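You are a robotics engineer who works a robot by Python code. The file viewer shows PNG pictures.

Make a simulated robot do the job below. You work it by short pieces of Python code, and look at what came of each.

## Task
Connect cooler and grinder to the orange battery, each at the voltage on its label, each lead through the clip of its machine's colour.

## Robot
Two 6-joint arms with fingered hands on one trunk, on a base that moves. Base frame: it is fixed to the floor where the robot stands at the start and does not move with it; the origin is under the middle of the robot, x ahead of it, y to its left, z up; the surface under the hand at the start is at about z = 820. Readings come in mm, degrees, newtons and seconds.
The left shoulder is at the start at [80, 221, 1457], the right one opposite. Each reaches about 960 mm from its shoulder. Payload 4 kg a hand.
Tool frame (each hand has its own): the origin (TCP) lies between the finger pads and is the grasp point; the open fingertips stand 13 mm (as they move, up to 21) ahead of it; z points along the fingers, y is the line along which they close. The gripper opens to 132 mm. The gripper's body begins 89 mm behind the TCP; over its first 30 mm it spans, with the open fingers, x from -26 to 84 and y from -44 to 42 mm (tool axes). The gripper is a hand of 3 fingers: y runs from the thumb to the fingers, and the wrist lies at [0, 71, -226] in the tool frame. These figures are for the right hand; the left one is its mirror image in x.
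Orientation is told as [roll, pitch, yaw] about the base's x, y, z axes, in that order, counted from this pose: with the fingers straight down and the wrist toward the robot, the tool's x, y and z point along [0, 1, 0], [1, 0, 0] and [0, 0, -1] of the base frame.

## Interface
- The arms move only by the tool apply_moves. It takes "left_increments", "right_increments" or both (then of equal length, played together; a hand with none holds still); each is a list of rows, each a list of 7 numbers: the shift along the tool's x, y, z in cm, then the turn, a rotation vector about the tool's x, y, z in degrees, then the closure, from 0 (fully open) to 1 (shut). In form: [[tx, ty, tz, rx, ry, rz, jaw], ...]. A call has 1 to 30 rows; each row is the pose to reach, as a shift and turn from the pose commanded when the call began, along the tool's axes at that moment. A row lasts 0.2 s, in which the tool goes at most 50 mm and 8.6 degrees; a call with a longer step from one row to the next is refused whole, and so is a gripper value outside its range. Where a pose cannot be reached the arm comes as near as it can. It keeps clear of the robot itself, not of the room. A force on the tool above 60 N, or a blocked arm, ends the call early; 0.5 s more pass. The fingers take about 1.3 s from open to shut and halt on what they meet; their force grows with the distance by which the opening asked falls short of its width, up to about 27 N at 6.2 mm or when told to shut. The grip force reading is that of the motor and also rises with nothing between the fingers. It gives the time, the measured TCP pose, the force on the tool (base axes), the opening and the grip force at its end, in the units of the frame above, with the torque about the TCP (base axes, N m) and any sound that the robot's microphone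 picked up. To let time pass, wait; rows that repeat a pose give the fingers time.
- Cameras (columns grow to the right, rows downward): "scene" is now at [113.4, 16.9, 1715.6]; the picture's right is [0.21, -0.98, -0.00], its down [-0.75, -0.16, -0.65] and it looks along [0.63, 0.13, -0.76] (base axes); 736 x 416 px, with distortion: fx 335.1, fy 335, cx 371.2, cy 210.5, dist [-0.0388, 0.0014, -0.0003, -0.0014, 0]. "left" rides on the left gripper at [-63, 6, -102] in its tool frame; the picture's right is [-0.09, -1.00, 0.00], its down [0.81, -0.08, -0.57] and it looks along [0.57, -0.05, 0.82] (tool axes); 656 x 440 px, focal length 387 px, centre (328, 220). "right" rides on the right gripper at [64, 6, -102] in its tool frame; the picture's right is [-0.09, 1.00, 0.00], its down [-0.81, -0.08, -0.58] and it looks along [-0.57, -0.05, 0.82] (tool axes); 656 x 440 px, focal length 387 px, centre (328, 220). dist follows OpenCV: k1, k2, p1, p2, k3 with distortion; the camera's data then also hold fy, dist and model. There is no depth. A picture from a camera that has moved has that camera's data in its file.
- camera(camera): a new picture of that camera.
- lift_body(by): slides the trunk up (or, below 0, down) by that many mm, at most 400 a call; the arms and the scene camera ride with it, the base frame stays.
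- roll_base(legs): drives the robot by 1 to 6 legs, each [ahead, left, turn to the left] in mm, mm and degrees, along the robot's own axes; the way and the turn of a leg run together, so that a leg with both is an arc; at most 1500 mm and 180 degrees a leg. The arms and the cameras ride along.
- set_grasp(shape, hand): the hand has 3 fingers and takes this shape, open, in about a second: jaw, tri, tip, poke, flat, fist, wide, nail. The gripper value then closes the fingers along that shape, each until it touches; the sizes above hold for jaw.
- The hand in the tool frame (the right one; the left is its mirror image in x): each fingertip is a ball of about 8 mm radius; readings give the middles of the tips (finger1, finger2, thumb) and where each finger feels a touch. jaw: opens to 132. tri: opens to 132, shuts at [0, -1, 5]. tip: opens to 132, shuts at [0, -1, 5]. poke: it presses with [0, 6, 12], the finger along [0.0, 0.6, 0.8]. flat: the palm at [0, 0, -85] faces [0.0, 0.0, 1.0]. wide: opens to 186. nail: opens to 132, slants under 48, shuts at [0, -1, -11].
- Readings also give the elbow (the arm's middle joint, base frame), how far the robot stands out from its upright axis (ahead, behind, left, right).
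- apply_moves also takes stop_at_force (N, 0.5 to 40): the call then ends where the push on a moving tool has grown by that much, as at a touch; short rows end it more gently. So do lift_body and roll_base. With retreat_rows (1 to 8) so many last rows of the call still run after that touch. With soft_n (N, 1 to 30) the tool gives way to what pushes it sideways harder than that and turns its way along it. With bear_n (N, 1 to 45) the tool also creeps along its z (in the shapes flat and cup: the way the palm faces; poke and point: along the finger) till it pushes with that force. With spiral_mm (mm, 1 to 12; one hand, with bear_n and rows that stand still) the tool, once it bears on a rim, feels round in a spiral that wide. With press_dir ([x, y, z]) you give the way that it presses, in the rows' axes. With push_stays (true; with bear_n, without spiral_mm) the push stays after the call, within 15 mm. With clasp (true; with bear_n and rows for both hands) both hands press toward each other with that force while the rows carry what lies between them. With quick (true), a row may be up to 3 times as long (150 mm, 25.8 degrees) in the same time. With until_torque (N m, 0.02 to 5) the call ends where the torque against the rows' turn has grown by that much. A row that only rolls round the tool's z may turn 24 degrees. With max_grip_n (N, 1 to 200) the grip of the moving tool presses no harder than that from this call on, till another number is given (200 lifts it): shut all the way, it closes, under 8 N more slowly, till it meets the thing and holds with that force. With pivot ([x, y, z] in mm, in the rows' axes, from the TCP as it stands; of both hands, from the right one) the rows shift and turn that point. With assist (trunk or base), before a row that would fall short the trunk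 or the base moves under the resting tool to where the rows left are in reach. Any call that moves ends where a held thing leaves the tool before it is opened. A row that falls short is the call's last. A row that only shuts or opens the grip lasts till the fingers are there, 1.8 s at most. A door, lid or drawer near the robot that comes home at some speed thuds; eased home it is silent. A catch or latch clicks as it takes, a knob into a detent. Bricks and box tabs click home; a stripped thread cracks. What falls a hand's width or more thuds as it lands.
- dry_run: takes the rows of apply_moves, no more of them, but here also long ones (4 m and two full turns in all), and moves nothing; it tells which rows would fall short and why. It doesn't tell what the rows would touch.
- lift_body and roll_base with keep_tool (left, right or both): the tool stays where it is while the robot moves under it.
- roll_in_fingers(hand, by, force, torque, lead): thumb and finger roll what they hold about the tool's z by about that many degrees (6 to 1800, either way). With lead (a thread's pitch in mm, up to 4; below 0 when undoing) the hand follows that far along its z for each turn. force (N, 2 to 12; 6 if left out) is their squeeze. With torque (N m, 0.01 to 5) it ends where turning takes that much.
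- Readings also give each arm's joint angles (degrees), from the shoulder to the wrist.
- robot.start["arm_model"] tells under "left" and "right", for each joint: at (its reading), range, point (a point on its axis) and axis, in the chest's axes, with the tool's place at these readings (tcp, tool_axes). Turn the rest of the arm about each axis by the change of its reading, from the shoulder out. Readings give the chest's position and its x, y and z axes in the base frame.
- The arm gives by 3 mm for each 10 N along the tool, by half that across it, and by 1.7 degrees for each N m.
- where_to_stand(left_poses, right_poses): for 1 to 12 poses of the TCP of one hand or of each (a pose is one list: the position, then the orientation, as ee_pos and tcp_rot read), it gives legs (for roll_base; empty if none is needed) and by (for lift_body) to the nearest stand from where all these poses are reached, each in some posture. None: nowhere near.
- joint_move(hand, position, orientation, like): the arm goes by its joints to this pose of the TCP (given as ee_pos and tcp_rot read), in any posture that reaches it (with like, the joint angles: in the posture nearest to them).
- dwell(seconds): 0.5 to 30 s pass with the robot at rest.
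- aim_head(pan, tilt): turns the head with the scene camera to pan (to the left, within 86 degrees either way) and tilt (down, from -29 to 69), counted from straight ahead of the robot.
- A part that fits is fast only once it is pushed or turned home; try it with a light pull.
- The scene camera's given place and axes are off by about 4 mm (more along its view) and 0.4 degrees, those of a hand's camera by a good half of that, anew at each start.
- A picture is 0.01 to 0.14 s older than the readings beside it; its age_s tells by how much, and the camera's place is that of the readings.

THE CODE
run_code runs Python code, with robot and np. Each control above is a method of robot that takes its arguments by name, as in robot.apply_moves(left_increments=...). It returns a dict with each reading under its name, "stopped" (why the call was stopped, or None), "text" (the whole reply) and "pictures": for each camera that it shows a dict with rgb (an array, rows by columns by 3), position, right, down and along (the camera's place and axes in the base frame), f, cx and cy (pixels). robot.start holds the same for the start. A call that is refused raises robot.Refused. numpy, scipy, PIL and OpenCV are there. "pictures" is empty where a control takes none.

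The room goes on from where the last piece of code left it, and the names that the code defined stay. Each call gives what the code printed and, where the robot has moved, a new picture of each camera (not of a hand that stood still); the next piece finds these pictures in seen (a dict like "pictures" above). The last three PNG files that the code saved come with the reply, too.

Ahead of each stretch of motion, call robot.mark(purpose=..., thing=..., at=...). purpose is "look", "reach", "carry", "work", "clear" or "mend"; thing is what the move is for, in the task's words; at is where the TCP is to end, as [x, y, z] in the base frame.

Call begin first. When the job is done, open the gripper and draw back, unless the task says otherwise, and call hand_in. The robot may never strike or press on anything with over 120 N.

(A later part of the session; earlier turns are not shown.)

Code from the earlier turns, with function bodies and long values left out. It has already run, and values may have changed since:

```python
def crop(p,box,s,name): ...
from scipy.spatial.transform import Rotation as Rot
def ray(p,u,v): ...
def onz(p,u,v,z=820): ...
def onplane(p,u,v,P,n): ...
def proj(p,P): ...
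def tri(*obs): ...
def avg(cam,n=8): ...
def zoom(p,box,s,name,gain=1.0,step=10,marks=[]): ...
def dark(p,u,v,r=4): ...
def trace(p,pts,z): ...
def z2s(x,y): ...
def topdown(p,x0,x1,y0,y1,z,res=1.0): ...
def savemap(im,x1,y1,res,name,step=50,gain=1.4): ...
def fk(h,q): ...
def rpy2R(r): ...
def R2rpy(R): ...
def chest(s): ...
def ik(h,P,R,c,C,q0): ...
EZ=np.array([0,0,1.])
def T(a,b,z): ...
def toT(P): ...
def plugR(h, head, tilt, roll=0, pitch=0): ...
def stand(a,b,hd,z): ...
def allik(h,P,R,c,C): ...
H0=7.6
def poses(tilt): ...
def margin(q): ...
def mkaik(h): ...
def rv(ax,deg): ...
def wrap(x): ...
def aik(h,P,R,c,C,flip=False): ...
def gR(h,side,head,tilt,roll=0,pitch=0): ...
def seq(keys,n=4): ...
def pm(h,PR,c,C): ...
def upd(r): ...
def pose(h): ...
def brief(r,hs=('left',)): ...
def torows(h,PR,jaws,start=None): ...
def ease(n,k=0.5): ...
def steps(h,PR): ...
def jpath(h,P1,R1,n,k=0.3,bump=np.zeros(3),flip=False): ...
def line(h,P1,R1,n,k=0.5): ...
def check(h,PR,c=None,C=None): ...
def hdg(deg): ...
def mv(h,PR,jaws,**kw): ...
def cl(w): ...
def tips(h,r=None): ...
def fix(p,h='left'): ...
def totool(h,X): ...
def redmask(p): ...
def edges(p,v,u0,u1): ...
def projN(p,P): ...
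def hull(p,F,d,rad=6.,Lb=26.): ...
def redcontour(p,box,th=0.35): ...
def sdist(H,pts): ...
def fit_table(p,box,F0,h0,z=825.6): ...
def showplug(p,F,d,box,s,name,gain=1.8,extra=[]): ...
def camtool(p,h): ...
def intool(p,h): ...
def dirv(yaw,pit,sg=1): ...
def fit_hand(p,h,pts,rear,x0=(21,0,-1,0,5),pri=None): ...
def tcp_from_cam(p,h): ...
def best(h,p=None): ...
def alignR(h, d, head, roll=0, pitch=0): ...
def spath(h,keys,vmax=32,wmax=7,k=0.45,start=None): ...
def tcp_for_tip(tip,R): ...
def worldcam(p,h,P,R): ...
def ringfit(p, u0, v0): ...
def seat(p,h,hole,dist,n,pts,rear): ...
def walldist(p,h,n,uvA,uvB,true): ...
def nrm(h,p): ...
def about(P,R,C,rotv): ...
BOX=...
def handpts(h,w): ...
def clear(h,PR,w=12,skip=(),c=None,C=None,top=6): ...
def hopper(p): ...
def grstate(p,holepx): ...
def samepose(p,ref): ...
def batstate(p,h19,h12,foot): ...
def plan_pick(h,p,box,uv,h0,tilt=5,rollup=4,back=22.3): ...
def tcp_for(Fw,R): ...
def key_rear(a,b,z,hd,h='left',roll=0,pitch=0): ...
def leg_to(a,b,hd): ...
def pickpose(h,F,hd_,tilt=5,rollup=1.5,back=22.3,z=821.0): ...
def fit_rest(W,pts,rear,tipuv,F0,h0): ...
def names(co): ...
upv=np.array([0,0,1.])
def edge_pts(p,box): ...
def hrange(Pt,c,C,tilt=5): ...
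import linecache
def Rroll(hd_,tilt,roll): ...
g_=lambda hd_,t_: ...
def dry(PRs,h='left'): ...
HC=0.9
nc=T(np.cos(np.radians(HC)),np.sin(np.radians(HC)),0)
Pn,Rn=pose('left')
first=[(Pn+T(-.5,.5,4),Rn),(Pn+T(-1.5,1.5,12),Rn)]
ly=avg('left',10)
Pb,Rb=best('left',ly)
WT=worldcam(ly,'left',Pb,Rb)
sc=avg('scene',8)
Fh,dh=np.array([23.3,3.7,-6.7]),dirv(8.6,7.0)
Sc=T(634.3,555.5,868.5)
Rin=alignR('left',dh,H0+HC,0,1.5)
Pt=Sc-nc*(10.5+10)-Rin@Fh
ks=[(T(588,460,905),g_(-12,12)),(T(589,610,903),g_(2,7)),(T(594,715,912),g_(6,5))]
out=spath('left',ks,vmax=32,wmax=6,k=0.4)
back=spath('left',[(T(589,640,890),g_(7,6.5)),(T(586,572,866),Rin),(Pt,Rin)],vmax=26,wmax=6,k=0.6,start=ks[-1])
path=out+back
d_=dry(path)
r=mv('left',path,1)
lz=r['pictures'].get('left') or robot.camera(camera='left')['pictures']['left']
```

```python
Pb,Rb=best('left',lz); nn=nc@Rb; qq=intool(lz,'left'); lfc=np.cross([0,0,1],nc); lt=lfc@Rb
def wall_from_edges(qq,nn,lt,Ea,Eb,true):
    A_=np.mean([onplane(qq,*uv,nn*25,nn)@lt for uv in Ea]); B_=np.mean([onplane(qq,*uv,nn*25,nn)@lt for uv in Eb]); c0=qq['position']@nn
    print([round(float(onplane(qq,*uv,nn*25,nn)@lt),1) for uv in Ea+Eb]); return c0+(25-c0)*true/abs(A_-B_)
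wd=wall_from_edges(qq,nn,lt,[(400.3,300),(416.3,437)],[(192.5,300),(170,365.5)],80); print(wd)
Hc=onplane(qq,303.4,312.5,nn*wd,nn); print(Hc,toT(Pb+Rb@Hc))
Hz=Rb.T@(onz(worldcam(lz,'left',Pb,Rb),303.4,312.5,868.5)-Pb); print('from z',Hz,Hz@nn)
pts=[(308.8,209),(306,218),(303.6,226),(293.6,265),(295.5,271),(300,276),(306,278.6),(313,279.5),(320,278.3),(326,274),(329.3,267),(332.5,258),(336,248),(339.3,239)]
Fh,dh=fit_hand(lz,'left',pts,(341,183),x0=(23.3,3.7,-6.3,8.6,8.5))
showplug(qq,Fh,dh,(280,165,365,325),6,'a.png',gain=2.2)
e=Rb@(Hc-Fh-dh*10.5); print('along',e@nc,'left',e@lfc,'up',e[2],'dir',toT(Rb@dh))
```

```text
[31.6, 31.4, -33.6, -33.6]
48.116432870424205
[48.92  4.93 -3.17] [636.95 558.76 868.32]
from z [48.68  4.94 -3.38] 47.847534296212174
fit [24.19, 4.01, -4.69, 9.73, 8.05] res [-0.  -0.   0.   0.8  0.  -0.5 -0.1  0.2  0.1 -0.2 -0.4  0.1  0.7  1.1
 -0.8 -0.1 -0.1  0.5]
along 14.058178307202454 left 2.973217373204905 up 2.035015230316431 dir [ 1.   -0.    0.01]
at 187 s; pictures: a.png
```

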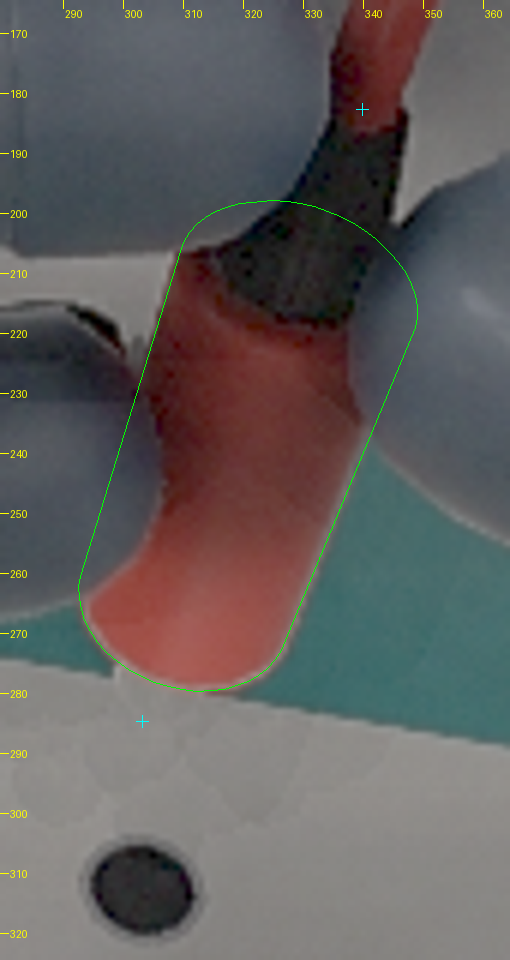

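```python
BOX['cool']=[(633,837),(463,650),(820,1048)]
Pn,Rn=pose('left'); offv=lfc*3.0+upv*2.3
PR=[(Pn+nc*s+offv*min(1,s/9.),Rn) for s in (3,6,9,11.5,13.5,15,16.5,18,19.3)]
clear('left',[PR[-1]],w=8,top=2); clear('left',[(PR[-1][0]+nc*5.5,Rn)],w=8,top=2)
robot.mark(purpose='work',thing='short lead plug into cooler socket',at=[float(x) for x in PR[-1][0]])
r=mv('left',PR,1.0,stop_at_force=4)
lz=r['pictures'].get('left') or robot.camera(camera='left')['pictures']['left']
zoom(lz,(270,160,390,320),6,'a.png',gain=1.8,step=10); zoom(lz,(140,250,460,440),3.5,'b.png',gain=1.8,step=20)
```

```text
clearance [((0.9, 'fd', 0), 'cool'), ((42.3, 'fd', 0), 'table')]
clearance [((-4.6, 'fd', 0), 'cool'), ((42.3, 'fd', 0), 'table')]
t 189.5 stopped stopped in row 9 (left hand): the force on the tool changed by as much as was asked; the commanded pose now lies on the row's line, as far along as the tool got
left T [606.31 559.43 859.9 ] rot [8.4, -1.2, -73.2] F_T [-1.76 -0.37  0.3 ] M [-0.03, -0.01, 0.0] w 5.6 g 11.8 q [6.5, -18.0, 0.0, 113.8, -39.6, -100.6, -72.9] tips [[-12.3, 6.8, -11.0], [12.0, 13.1, -11.3], [-0.3, -11.1, -12.6]]
   left_touch [[-10.7, 0.5, -8.8], [13.4, 8.1, -7.8], [2.0, -5.2, -10.8]]
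   left joints allow a turn about the tool's z of [70.0, -20.0]
   stopped in row 9 (left hand) the force on the tool changed by as much as was asked; the commanded pose now lies on the row's line, as far along as the tool got
at 189 s; pictures: scene, left, a.png, b.png
```

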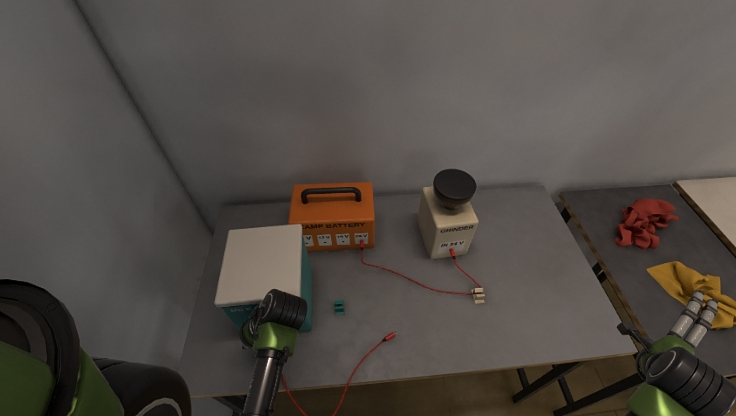

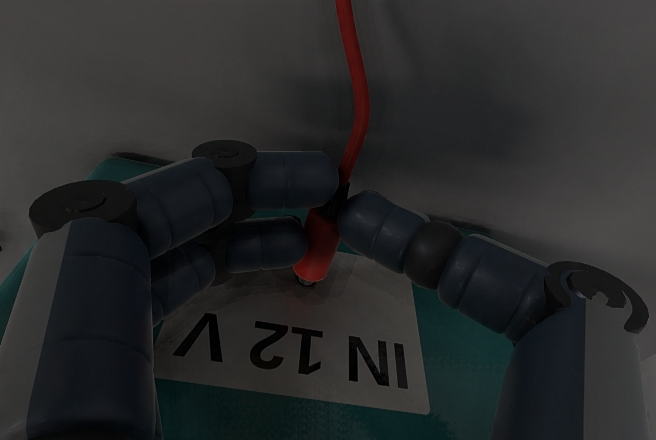

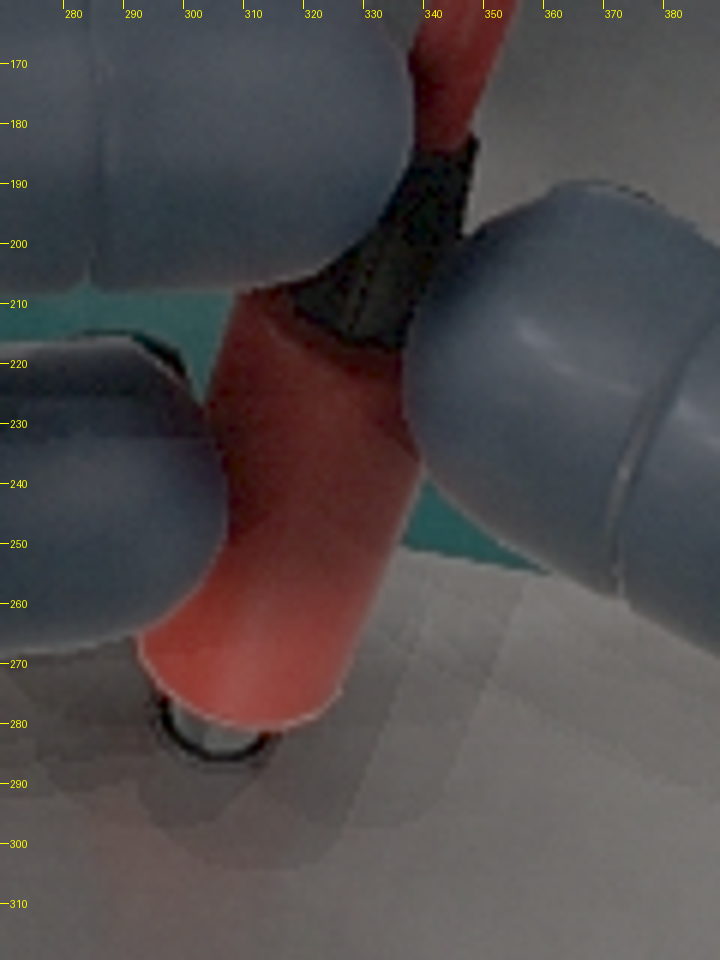

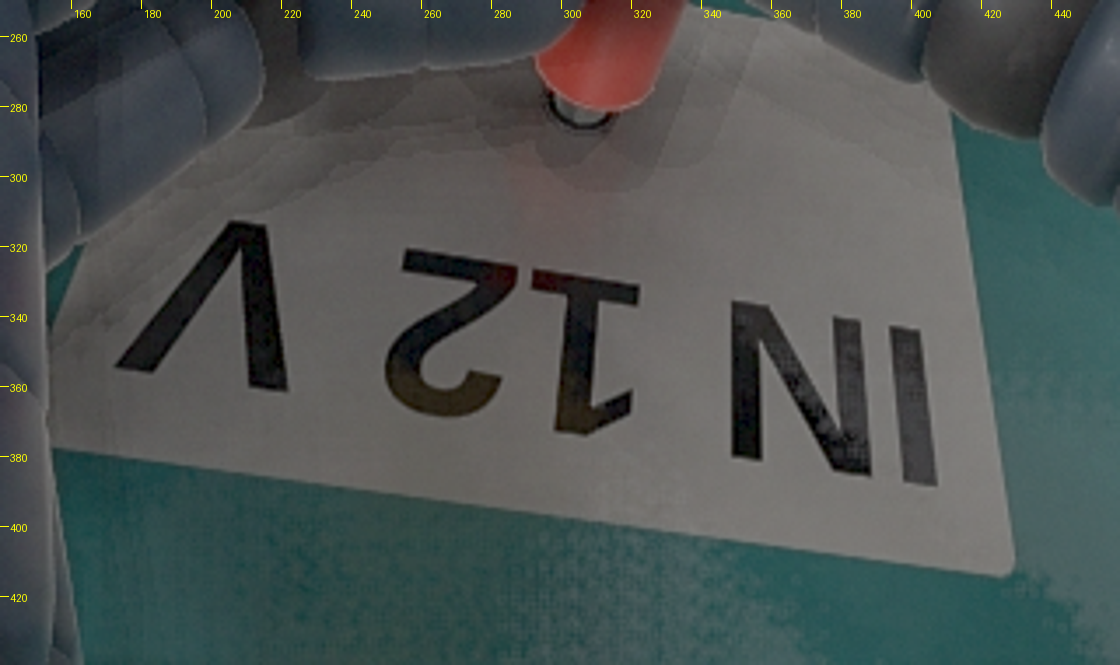

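```python
Pb,Rb=best('left',lz); nn=nc@Rb; qq=intool(lz,'left'); lt=lfc@Rb
wd=wall_from_edges(qq,nn,lt,[(411.5,290),(429,405)],[(163.5,321),(154.5,343)],80); print(wd,toT(Pb))
pts=[(308.8,209),(306,219),(303.6,227),(292.5,265.5),(294,271),(299,277),(305,279.8),(312,280.8),(319,279.7),(325,276),(328.3,268),(332,258),(336,247),(339.7,238)]
(Fs,ds),Hc=seat(lz,'left',(305.6,278.6),wd,nn,pts,(341.5,181.5)); print(toT(Pb+Rb@Hc))
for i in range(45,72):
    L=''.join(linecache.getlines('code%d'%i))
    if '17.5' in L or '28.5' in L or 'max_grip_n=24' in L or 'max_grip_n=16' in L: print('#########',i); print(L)
```

```text
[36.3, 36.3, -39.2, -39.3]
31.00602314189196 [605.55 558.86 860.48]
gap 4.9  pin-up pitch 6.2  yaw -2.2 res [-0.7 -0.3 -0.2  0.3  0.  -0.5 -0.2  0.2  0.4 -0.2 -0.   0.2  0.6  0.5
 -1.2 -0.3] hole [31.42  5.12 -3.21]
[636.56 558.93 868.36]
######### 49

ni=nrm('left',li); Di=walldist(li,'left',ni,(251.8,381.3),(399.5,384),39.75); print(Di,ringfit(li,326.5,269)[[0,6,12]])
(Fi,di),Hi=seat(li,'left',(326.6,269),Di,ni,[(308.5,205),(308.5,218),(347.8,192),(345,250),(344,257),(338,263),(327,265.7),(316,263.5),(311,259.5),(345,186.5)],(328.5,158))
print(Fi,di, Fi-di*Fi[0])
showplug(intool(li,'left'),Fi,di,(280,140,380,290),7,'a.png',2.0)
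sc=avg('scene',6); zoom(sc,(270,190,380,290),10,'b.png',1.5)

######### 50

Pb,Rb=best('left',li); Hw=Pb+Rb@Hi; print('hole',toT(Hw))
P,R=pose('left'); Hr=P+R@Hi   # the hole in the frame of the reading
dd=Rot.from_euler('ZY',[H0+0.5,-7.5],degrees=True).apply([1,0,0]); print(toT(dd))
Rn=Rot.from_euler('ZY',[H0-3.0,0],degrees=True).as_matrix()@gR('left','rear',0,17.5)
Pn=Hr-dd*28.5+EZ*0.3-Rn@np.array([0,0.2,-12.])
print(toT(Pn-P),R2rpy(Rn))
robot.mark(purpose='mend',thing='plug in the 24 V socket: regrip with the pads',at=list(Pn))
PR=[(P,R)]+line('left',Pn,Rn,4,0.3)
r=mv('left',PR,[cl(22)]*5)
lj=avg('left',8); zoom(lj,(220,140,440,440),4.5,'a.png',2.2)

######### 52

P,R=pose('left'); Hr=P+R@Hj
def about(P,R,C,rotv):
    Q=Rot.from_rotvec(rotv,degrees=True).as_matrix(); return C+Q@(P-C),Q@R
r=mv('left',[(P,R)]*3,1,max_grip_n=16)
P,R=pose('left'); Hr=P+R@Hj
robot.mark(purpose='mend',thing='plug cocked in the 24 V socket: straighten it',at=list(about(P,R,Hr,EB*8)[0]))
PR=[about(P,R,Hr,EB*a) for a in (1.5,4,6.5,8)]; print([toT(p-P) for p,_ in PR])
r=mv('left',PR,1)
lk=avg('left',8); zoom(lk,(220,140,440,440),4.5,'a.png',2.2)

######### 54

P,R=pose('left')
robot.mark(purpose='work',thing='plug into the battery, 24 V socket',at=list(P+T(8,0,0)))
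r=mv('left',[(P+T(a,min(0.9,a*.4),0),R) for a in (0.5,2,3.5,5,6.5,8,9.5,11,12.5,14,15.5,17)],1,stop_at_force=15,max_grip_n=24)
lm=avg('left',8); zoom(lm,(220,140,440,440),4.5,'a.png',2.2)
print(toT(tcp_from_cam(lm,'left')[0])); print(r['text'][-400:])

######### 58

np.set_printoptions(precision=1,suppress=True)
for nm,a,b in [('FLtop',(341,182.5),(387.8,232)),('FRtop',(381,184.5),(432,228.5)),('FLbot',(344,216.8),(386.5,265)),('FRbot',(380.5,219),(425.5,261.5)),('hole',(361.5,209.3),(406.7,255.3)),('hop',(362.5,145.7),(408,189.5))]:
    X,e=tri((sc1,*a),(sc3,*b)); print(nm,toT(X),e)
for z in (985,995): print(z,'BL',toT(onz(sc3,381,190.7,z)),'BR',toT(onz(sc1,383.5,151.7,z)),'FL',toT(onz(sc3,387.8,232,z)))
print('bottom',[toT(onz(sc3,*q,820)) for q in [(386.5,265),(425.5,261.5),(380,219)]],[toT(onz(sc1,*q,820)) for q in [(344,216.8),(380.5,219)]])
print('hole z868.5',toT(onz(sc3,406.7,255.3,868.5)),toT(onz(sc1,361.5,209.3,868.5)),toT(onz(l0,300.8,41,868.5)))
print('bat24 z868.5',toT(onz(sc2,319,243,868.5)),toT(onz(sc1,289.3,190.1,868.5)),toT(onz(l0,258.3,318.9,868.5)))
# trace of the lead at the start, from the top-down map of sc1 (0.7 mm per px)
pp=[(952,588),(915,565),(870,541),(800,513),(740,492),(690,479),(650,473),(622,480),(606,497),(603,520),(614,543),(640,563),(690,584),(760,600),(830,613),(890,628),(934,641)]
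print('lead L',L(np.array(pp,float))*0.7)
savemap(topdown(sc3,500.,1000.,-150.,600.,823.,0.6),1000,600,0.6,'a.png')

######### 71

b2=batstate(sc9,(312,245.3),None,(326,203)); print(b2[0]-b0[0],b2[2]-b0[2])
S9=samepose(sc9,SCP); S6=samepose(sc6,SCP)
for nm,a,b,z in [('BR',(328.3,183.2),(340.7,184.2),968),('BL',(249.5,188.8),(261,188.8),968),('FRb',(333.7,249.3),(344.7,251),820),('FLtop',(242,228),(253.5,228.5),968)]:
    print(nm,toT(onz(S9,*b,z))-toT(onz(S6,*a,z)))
at 189 s; pictures: none, as the robot has not moved
```

```python
Pn,Rn=pose('left'); Hr=Pn+Rn@Hc
dd=Rot.from_euler('ZY',[H0+HC-1.0,-7.5],degrees=True).apply([1,0,0])
Rg=gR('left','rear',H0+HC-4.0,17.5)
Pg=Hr-dd*28.0+EZ*0.3-Rg@np.array([0,0.2,-12.]); print(toT(Pg-Pn),R2rpy(Rg))
PR=[(Pn,Rn)]+line('left',Pg,Rg,4,0.3); check('left',PR); clear('left',PR,w=22,top=2); d_=dry(PR); print(d_); assert d_.startswith('every')
robot.mark(purpose='mend',thing='plug in the cooler socket: regrip square with the pads',at=[float(x) for x in Pg])
r=mv('left',PR,[cl(22)]*5)
lj=avg('left',6); zoom(lj,(270,150,390,320),6,'a.png',gain=2.0,step=10); zoom(lj,(140,250,500,440),3.2,'b.png',gain=1.8,step=20)
```

```text
[ 6.87  0.06 -6.93] [ 17.5   0.  -85.5]
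steps [2.71 4.24] margins [14, 18, 22, 27, 31] qend [  5.42 -23.75   0.   115.09 -42.38 -83.58 -73.04]
clearance [((2.7, 'fd', 0), 'cool'), ((31.9, 'fd', 4), 'table')]
every row is in reach
t 191.6 stopped None
left T [612.51 559.   854.4 ] rot [17.4, -0.2, -85.2] F_T [-0.05  0.41 -0.1 ] M [-0.02, 0.02, -0.03] w 22.8 g 0.1 q [5.6, -24.5, 0.0, 115.8, -42.2, -83.5, -72.8] tips [[-11.8, 18.7, -11.1], [12.1, 18.6, -11.0], [0.1, -21.0, -11.9]]
   left joints allow a turn about the tool's z of [50.0, -60.0]
at 192 s; pictures: scene, left, a.png, b.png
```

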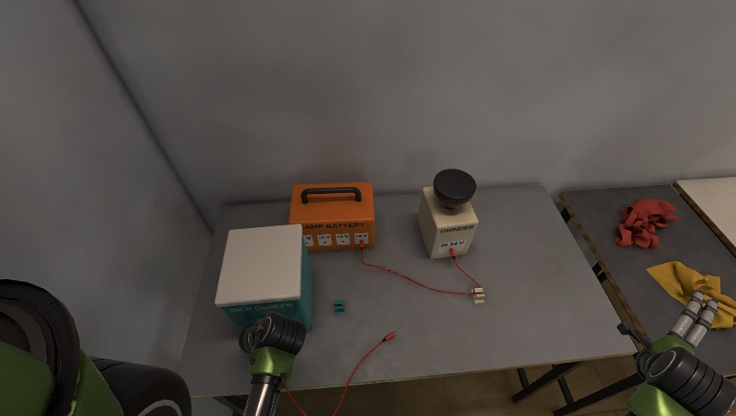

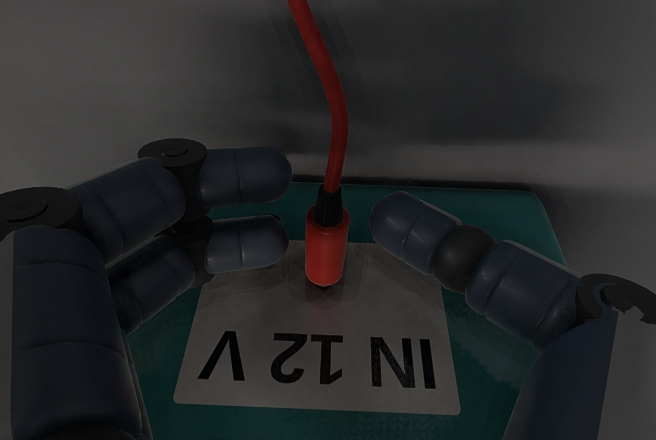

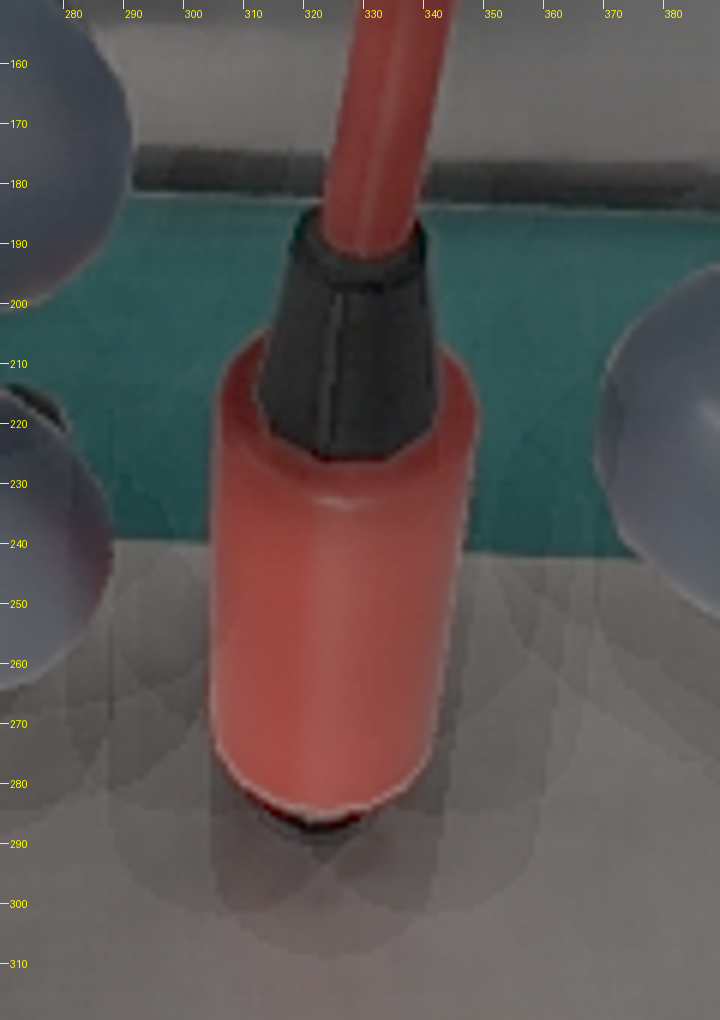

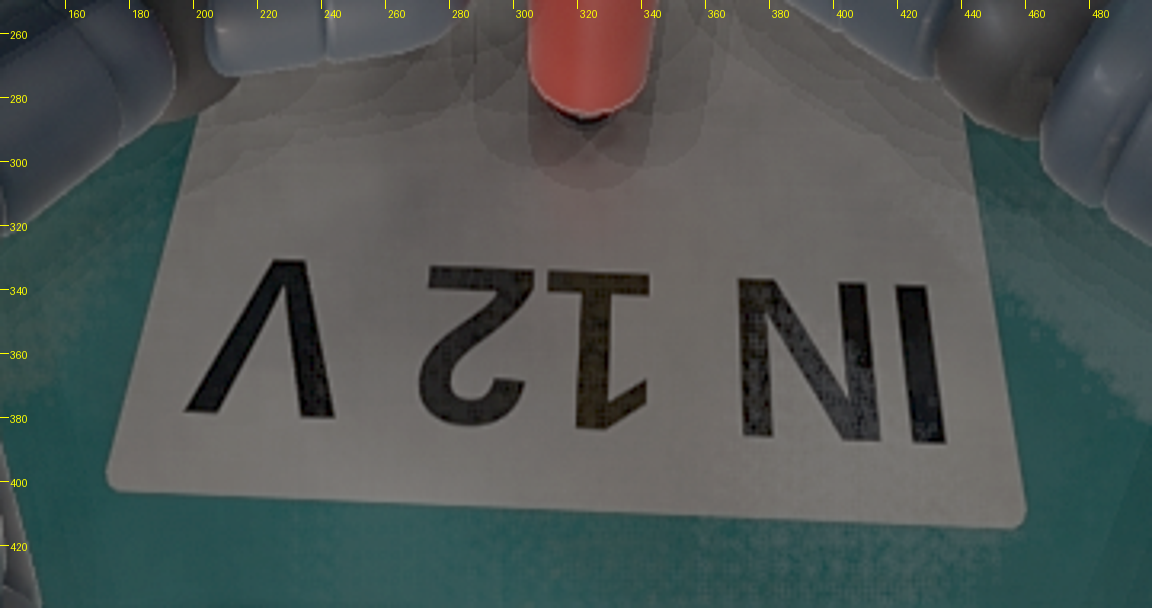

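```python
Pb,Rb=best('left',lj); nn=nc@Rb; qq=intool(lj,'left'); lt=lfc@Rb
wd=wall_from_edges(qq,nn,lt,[(441.5,290),(460,405)],[(200.3,290),(173,395)],80); print(wd,toT(Pb))
c_=redcontour(lj,(298,205,355,287.5//1)) if False else None
pts=[(305.8,216),(305.2,235),(304.6,255),(304.7,270),(307.5,278),(313,283),(322,285.3),(331,284.6),(338,280.5),(341.8,272),(343.8,258),(346.8,238),(349.2,220)]
(Fs,ds),Hj=seat(lj,'left',(322.3,280.3),wd,nn,pts,(329.3,187.5)); print(toT(Pb+Rb@Hj))
print('F',Fs,'d',ds,'axis at x=0',Fs-ds*Fs[0]/ds[0],'x=12',Fs-ds*(Fs[0]-12)/ds[0],'x=-12',Fs-ds*(Fs[0]+12)/ds[0])
```

```text
[39.0, 38.9, -41.1, -41.2]
24.842439888040246 [611.51 558.7  854.46]
gap 5.1  pin-up pitch 6.1  yaw -2.0 res [-0.3 -0.4 -0.5 -0.   0.1 -0.1  0.2 -0.3 -0.6 -0.4 -0.5 -0.7 -0.6  0.5
  0.3] hole [28.19 -0.51 -6.86]
[636.37 558.05 869.42]
F [23.17 -0.35 -7.85] d [ 0.98 -0.03  0.19] axis at x=0 [  0.     0.4  -12.44] x=12 [ 12.     0.01 -10.07] x=-12 [-12.     0.79 -14.82]
at 192 s; pictures: none, as the robot has not moved
```

```python
Pn,Rn=pose('left'); Hr=Pn+Rn@Hj; Gp=Pn+Rn@np.array([1.2,0.3,-12.2])
Rg=Rot.from_rotvec(lfc*2.0,degrees=True).as_matrix()@Rn; Pg=Gp-Rg@np.array([0,0.0,-12.0]); print(toT(Pg-Pn),R2rpy(Rg))
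r=mv('left',[(Pg,Rg)]*4,[cl(22),1,1,1],max_grip_n=16)
Pn,Rn=Pg,Rg
PR=[about(Pn,Rn,Hr,lfc*a_+upv*a_*0.2) for a_ in (1.5,3.5,5.3,6.5)]
rows=torows('left',PR,1,start=(Pg,Rg))
robot.mark(purpose='work',thing='short lead plug into cooler socket',at=[float(x) for x in PR[-1][0]+nc*5])
r=upd(robot.apply_moves(left_increments=rows)); brief(r)
lk=r['pictures'].get('left') or robot.camera(camera='left')['pictures']['left']
zoom(lk,(270,150,390,320),6,'a.png',gain=2.0,step=10); zoom(lk,(140,250,500,440),3.2,'b.png',gain=1.8,step=20)
```

```text
[ 0.67 -0.36  0.43] [ 15.4   -0.33 -85.19]
t 193.8 stopped None
left T [613.   556.62 854.4 ] rot [15.8, -0.1, -85.4] F_T [-1.55 -1.81 -0.1 ] M [0.01, 0.01, -0.05] w 3.1 g 16.4 q [5.6, -23.4, 0.0, 115.4, -41.9, -85.1, -74.4] tips [[-11.7, 4.8, -13.3], [11.6, 12.1, -10.6], [-0.1, -7.9, -14.1]]
   left_mean force [0.16, -1.5, 0.49]
   left_touch [[-7.9, 6.0, -17.5], [11.2, 6.9, -13.2], [1.2, -1.9, -15.8]]
   right_mean force [-0.01, 0.08, 0.19]
   left joints allow a turn about the tool's z of [50.0, -60.0]
t 195.2 stopped None
left T [612.16 557.13 856.5 ] rot [9.2, -0.6, -84.3] F_T [-2.   -2.15 -2.  ] M [0.07, 0.0, -0.07] w 1.4 g 16.0 q [6.4, -19.6, 0.0, 114.2, -40.4, -92.2, -80.2] tips [[-11.7, 3.5, -12.8], [11.6, 12.1, -10.6], [0.1, -7.2, -14.1]]
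   left_touch [None, [10.7, 6.5, -13.6], [2.2, -2.8, -16.2]]
   left joints allow a turn about the tool's z of [50.0, -40.0]
at 195 s; pictures: scene, left, a.png, b.png
```

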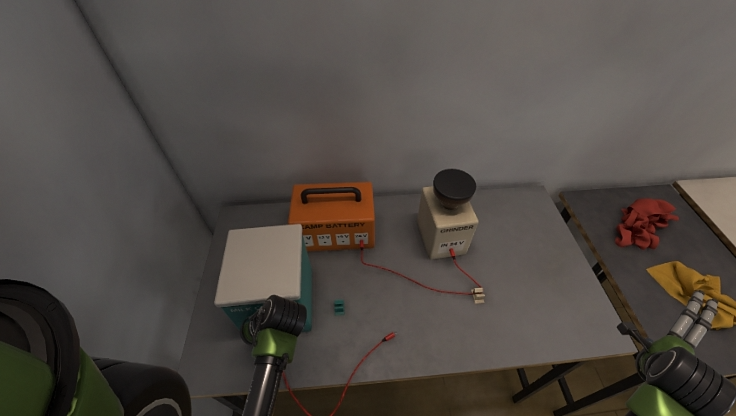

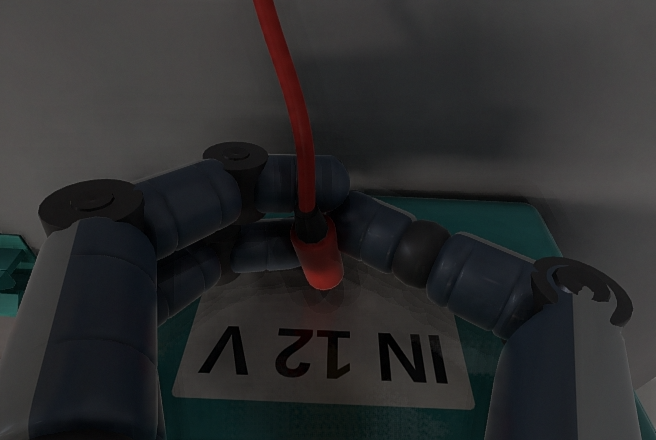

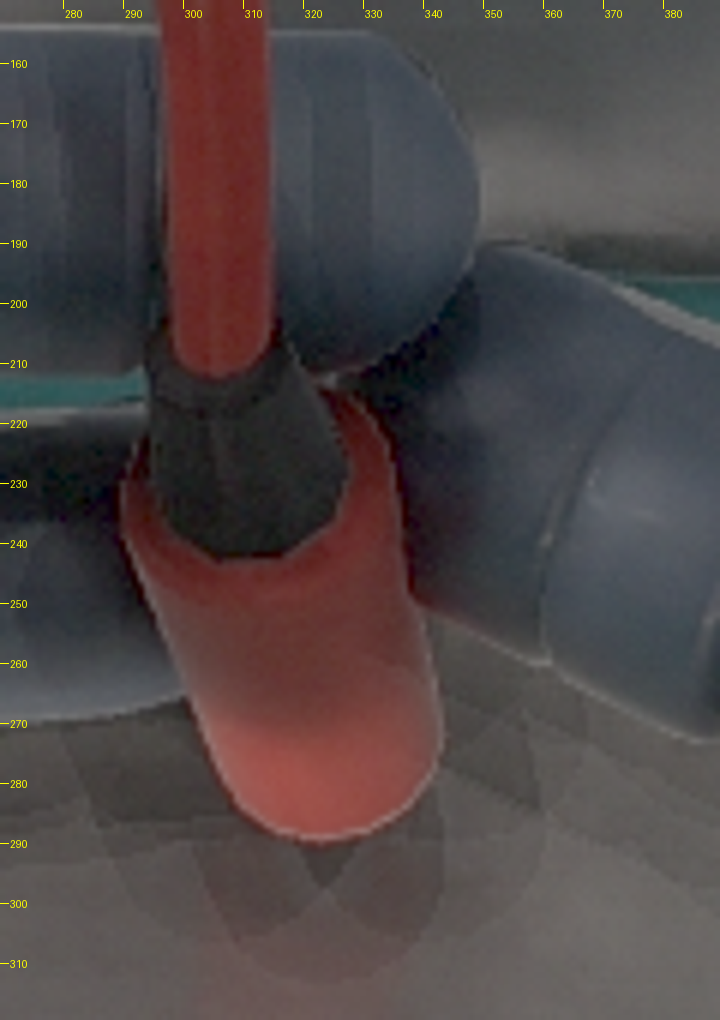

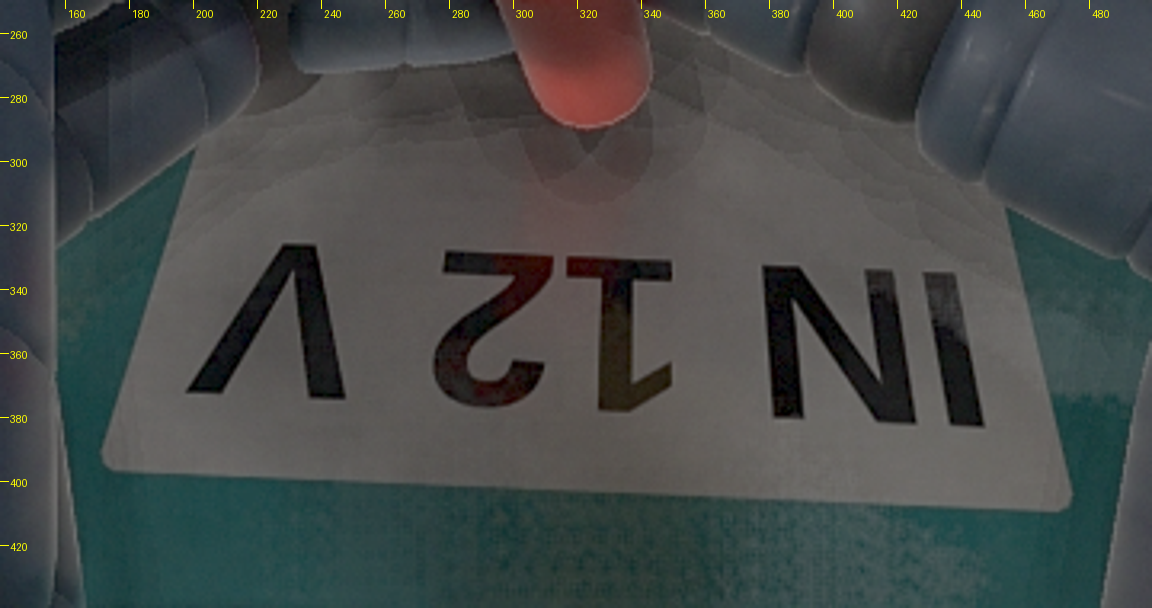

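```python
Pn,Rn=pose('left')
dd=Rot.from_euler('ZY',[H0+HC,-6.0],degrees=True).apply([1,0,0])
Rg=gR('left','rear',H0+HC-4.5,14.0)
Pg=Hr-dd*26.8-Rg@np.array([0,0.4,-10.2]); print(toT(Pg-Pn),R2rpy(Rg))
PR=[(Pn,Rn)]+line('left',Pg,Rg,3,0.3); clear('left',PR,w=22,top=2)
robot.mark(purpose='mend',thing='plug cocked in the cooler socket: regrip higher',at=[float(x) for x in Pg])
r=mv('left',PR,[cl(22)]*4)
lj=avg('left',6); zoom(lj,(270,150,390,320),6,'a.png',gain=2.0,step=10); zoom(lj,(140,250,500,440),3.2,'b.png',gain=1.8,step=20)
```

```text
[1.04 1.05 0.18] [ 14.   0. -86.]
clearance [((3.4, 'fd', 0), 'cool'), ((36.4, 'fd', 3), 'table')]
t 197.3 stopped None
left T [613.07 559.43 855.7 ] rot [14.0, -0.1, -85.7] F_T [0.57 0.53 0.1 ] M [-0.02, 0.02, -0.01] w 22.1 g 0.1 q [6.1, -22.5, 0.0, 115.5, -41.5, -86.7, -77.0] tips [[-11.6, 19.1, -11.2], [12.1, 19.0, -11.2], [-0.4, -19.3, -13.0]]
   left joints allow a turn about the tool's z of [50.0, -50.0]
at 197 s; pictures: scene, left, a.png, b.png
```

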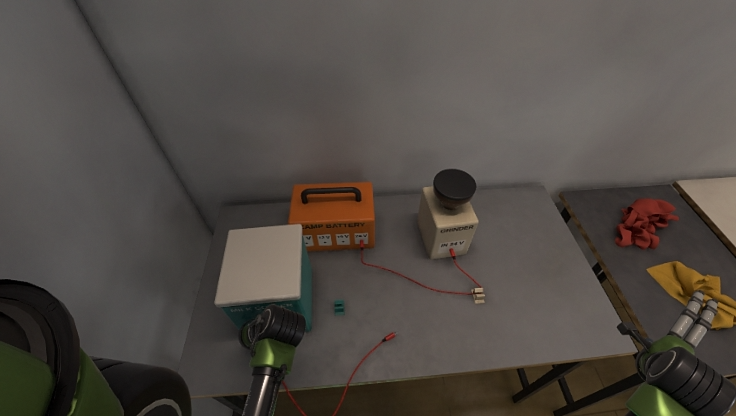

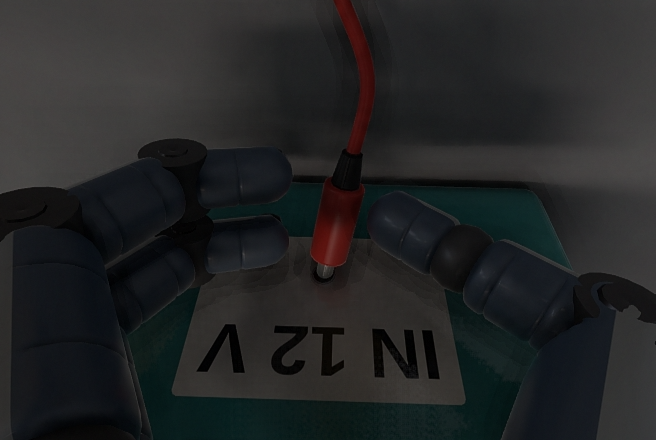

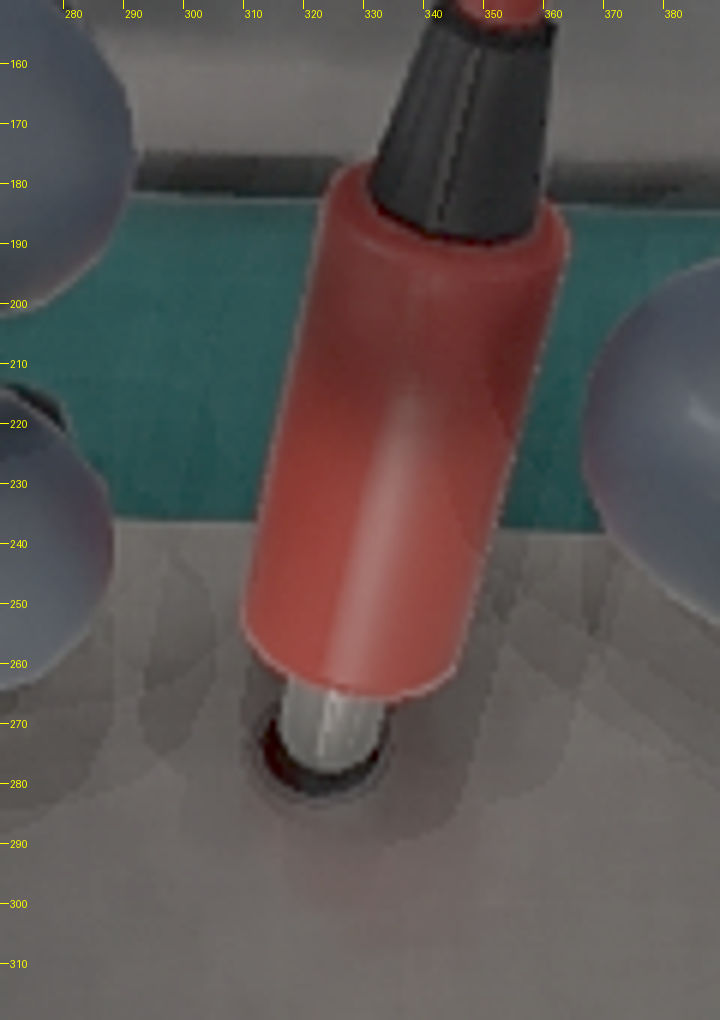

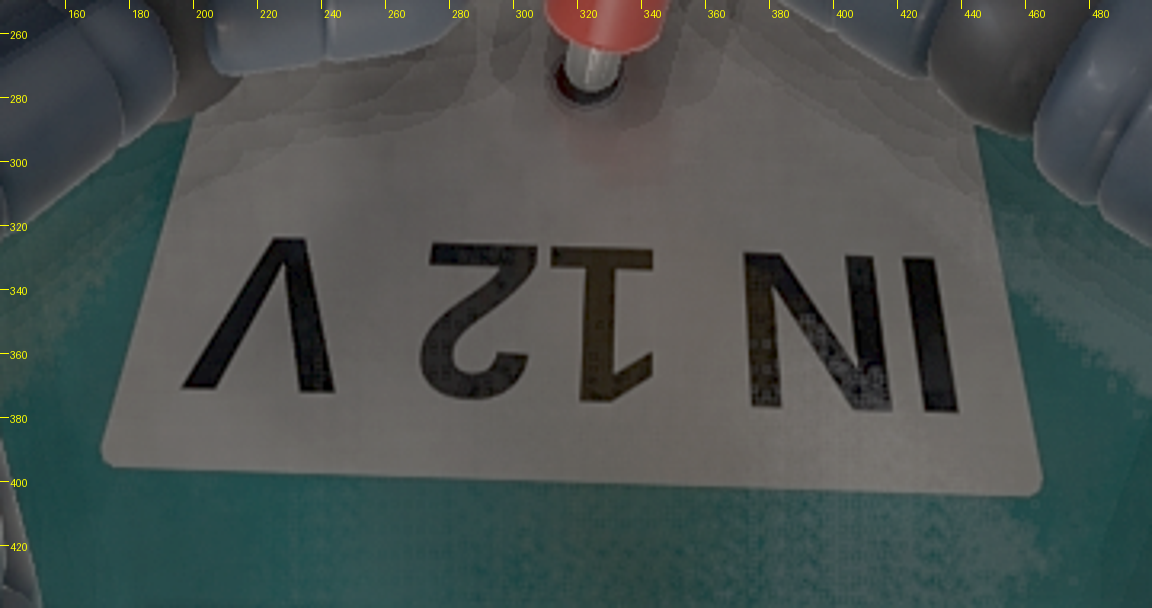

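```python
Pb,Rb=best('left',lj); nn=nc@Rb; qq=intool(lj,'left'); lt=lfc@Rb
wd=wall_from_edges(qq,nn,lt,[(444.3,290),(465,394)],[(199,290),(171.8,387)],80); print(wd,toT(Pb))
pts=[(323.3,185),(320,200),(316.3,218),(312.6,236),(309.8,251),(312.5,258),(319,263),(328,265.8),(337,265.8),(344.3,262),(348.3,251),(352.6,236),(357,218),(361,203),(364,190)]
(Fs,ds),Hj=seat(lj,'left',(323.2,273.7),wd,nn,pts,(352.8,148.5)); print(toT(Pb+Rb@Hj))
print('F',Fs,'d',ds)
F6,d6=fit_hand(lj,'left',pts,(352.8,148.5),x0=(19,-2,-6,7,-3))
showplug(qq,Fs,ds,(290,135,380,290),6.5,'a.png',gain=2.0,extra=[proj(qq,Fs+ds*7.75)])
# same fit on the pictures of the grip that worked at the grinder, for comparison
```

```text
[39.2, 39.2, -41.6, -41.7]
23.87896614091602 [612.1  559.08 856.56]
gap 7.2  pin-up pitch 21.6  yaw -11.3 res [-0.5 -0.6 -0.5 -0.3  0.  -0.3 -0.5 -0.5 -0.7 -0.4 -0.6 -0.9 -0.5 -0.5
 -0.2 -0.1  1.6] hole [26.09 -0.63 -5.86]
[635.99 558.37 868.55]
F [18.98 -1.42 -4.92] d [ 0.99  0.11 -0.13]
fit [17.11, -1.38, -6.94, 5.58, -4.54] res [ 0.3  0.  -0.  -0.1  0.1 -0.  -0.   0.  -0.3  0.1  0.1 -0.2  0.1  0.
  0.4 -0.1  0.3 -0.5 -0.3]
at 197 s; pictures: a.png
```

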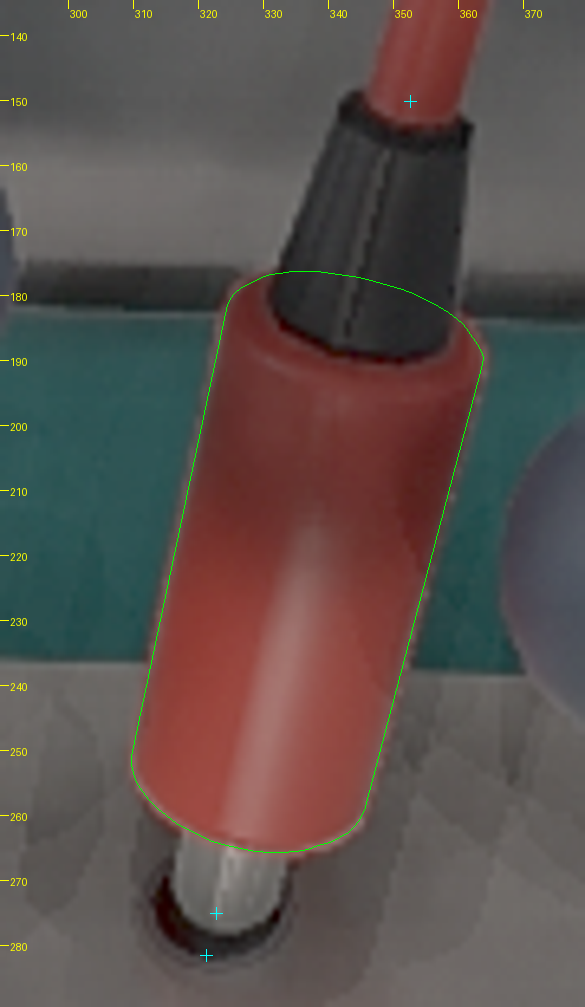

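```python
Pn,Rn=pose('left'); Fw=Pn+Rn@np.array([17.3,-1.4,-6.6]); dw=Rn@dirv(5.6,-4.5); Hr=Fw+dw*9.0
pit=np.degrees(np.arcsin(dw[2])); yw=np.degrees(np.arctan2(dw[1],dw[0])); print('pin-up',pit,'heading',yw-H0)
dt=dirv(-4,7.5); Ft=np.array([21.8,0.3-21.8*np.tan(np.radians(4)),-7.3])
Rg=alignR('left',dt,yw,0,pit); Pg=Fw-Rg@Ft; print(toT(Pg-Pn),R2rpy(Rg))
PR=line('left',Pg,Rg,5,0.4); check('left',PR); clear('left',PR,w=22,top=2); d_=dry(PR); print(d_)
for P_,R_ in [(Pn,Rn)]+PR:
    F_=R_.T@(Fw-P_); d2_=R_.T@dw; print([np.round(F_-d2_*(F_[0]-x_)/d2_[0],1)[1:].tolist() for x_ in (12,0,-12)])
assert d_.startswith('every')
r=mv('left',PR,cl(22))
lj=avg('left',4); zoom(lj,(270,150,390,320),6,'a.png',gain=2.0,step=10)
```

```text
pin-up 18.440696162665727 heading -9.152389007184954
[-0.94  3.45 -5.53] [ 25.89   1.75 -95.15]
steps [1.57 3.67] margins [32, 31, 31, 31, 31] qend [  8.48 -30.36   0.   115.97 -44.93 -64.6  -72.59]
clearance [((5.2, 'fd', 0), 'cool'), ((26.2, 'fd', 4), 'table')]
every row is in reach
[[-1.9, -6.2], [-3.1, -5.2], [-4.3, -4.3]]
[[-1.7, -6.6], [-2.6, -6.0], [-3.4, -5.5]]
[[-1.4, -7.1], [-1.9, -7.1], [-2.3, -7.1]]
[[-1.1, -7.6], [-1.0, -8.3], [-1.0, -8.9]]
[[-0.8, -8.2], [-0.3, -9.4], [0.2, -10.5]]
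[[-0.5, -8.6], [0.3, -10.2], [1.1, -11.8]]
t 199.2 stopped None
left T [612.64 562.21 851.3 ] rot [25.7, 1.7, -95.1] F_T [-0.21 -0.07  0.5 ] M [-0.04, -0.02, 0.0] w 22.1 g 0.0 q [8.3, -30.9, 0.0, 116.7, -44.8, -64.9, -72.6] tips [[-11.6, 19.1, -11.2], [12.1, 19.0, -11.2], [-0.4, -19.3, -13.0]]
   left joints allow a turn about the tool's z of [20.0, -180.0]
at 199 s; pictures: scene, left, a.png
```

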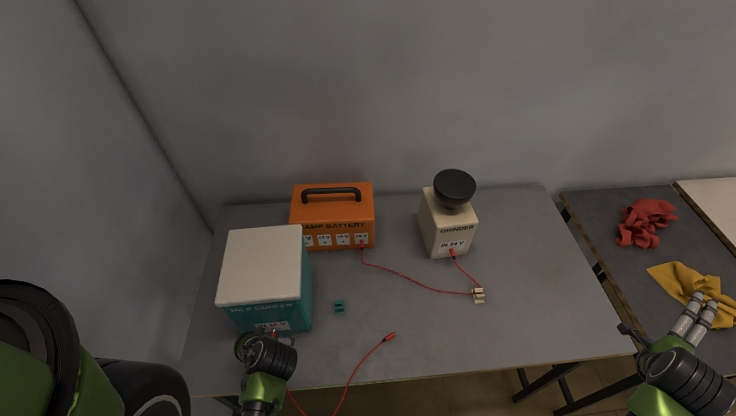

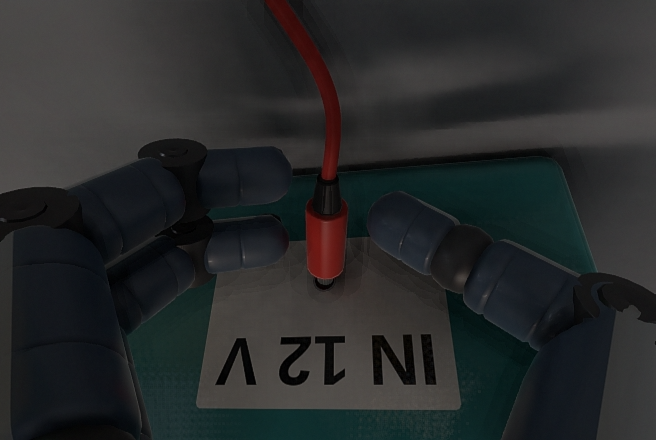

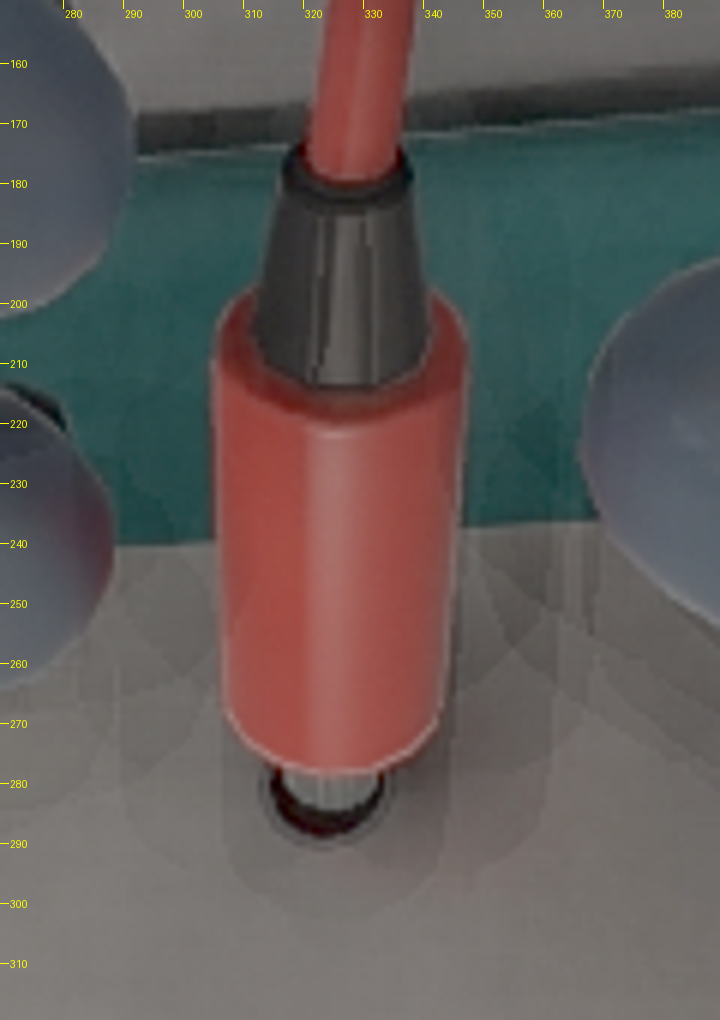

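```python
pts=[(305.2,209),(305.3,225),(306,245),(306.8,264),(309.5,272),(316,277),(325,278.8),(334,277),(340.5,272.5),(343.5,263),(345,245),(346.7,225),(347.6,209)]
F6,d6=fit_hand(lj,'left',pts,(327.5,176.5),x0=(21.8,-1.2,-7.3,-4,7.5)); print([np.round(F6-d6*(F6[0]-x_)/d6[0],1)[1:].tolist() for x_ in (12,0,-12)])
Pn,Rn=pose('left')
z0=(F6-d6*F6[0]/d6[0])[2]; dz=float(np.clip(z0+10.0,-0.8,0.8)); print(z0,dz)
Pg=Pn+Rn@np.array([0,0,dz])
r=mv('left',[(Pg,Rn)]*4,[cl(22),cl(16),1,1],max_grip_n=14)
lk=r['pictures'].get('left') or robot.camera(camera='left')['pictures']['left']
zoom(lk,(270,150,390,320),6,'a.png',gain=2.0,step=10)
```

```text
fit [21.43, -0.85, -6.82, -3.98, 8.84] res [ 0.  -0.3 -0.1  0.2  0.1 -0.1  0.1  0.1 -0.   0.1 -0.1 -0.2  0.1 -0.2
 -0.1  0.4  0.2]
[[-0.2, -8.3], [0.6, -10.2], [1.5, -12.0]]
-10.166420943095 -0.16642094309499988
t 200.9 stopped None
left T [611.44 562.27 849.6 ] rot [25.7, 1.7, -95.1] F_T [-0.11 -0.09 -0.1 ] M [-0.03, 0.02, -0.01] w 6.9 g 14.0 q [8.2, -31.0, 0.0, 116.7, -44.9, -64.9, -72.4] tips [[-12.8, 11.4, -11.0], [11.0, 11.5, -11.1], [0.7, -10.7, -12.9]]
   left_mean force [-0.2, 0.22, 0.2]
   left_touch [[-11.3, 5.5, -12.0], [10.9, 5.8, -9.9], [-0.3, -4.8, -11.8]]
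   right_mean force [0.09, 0.01, 0.02]
   left joints allow a turn about the tool's z of [20.0, -180.0]
at 201 s; pictures: scene, left, a.png
```

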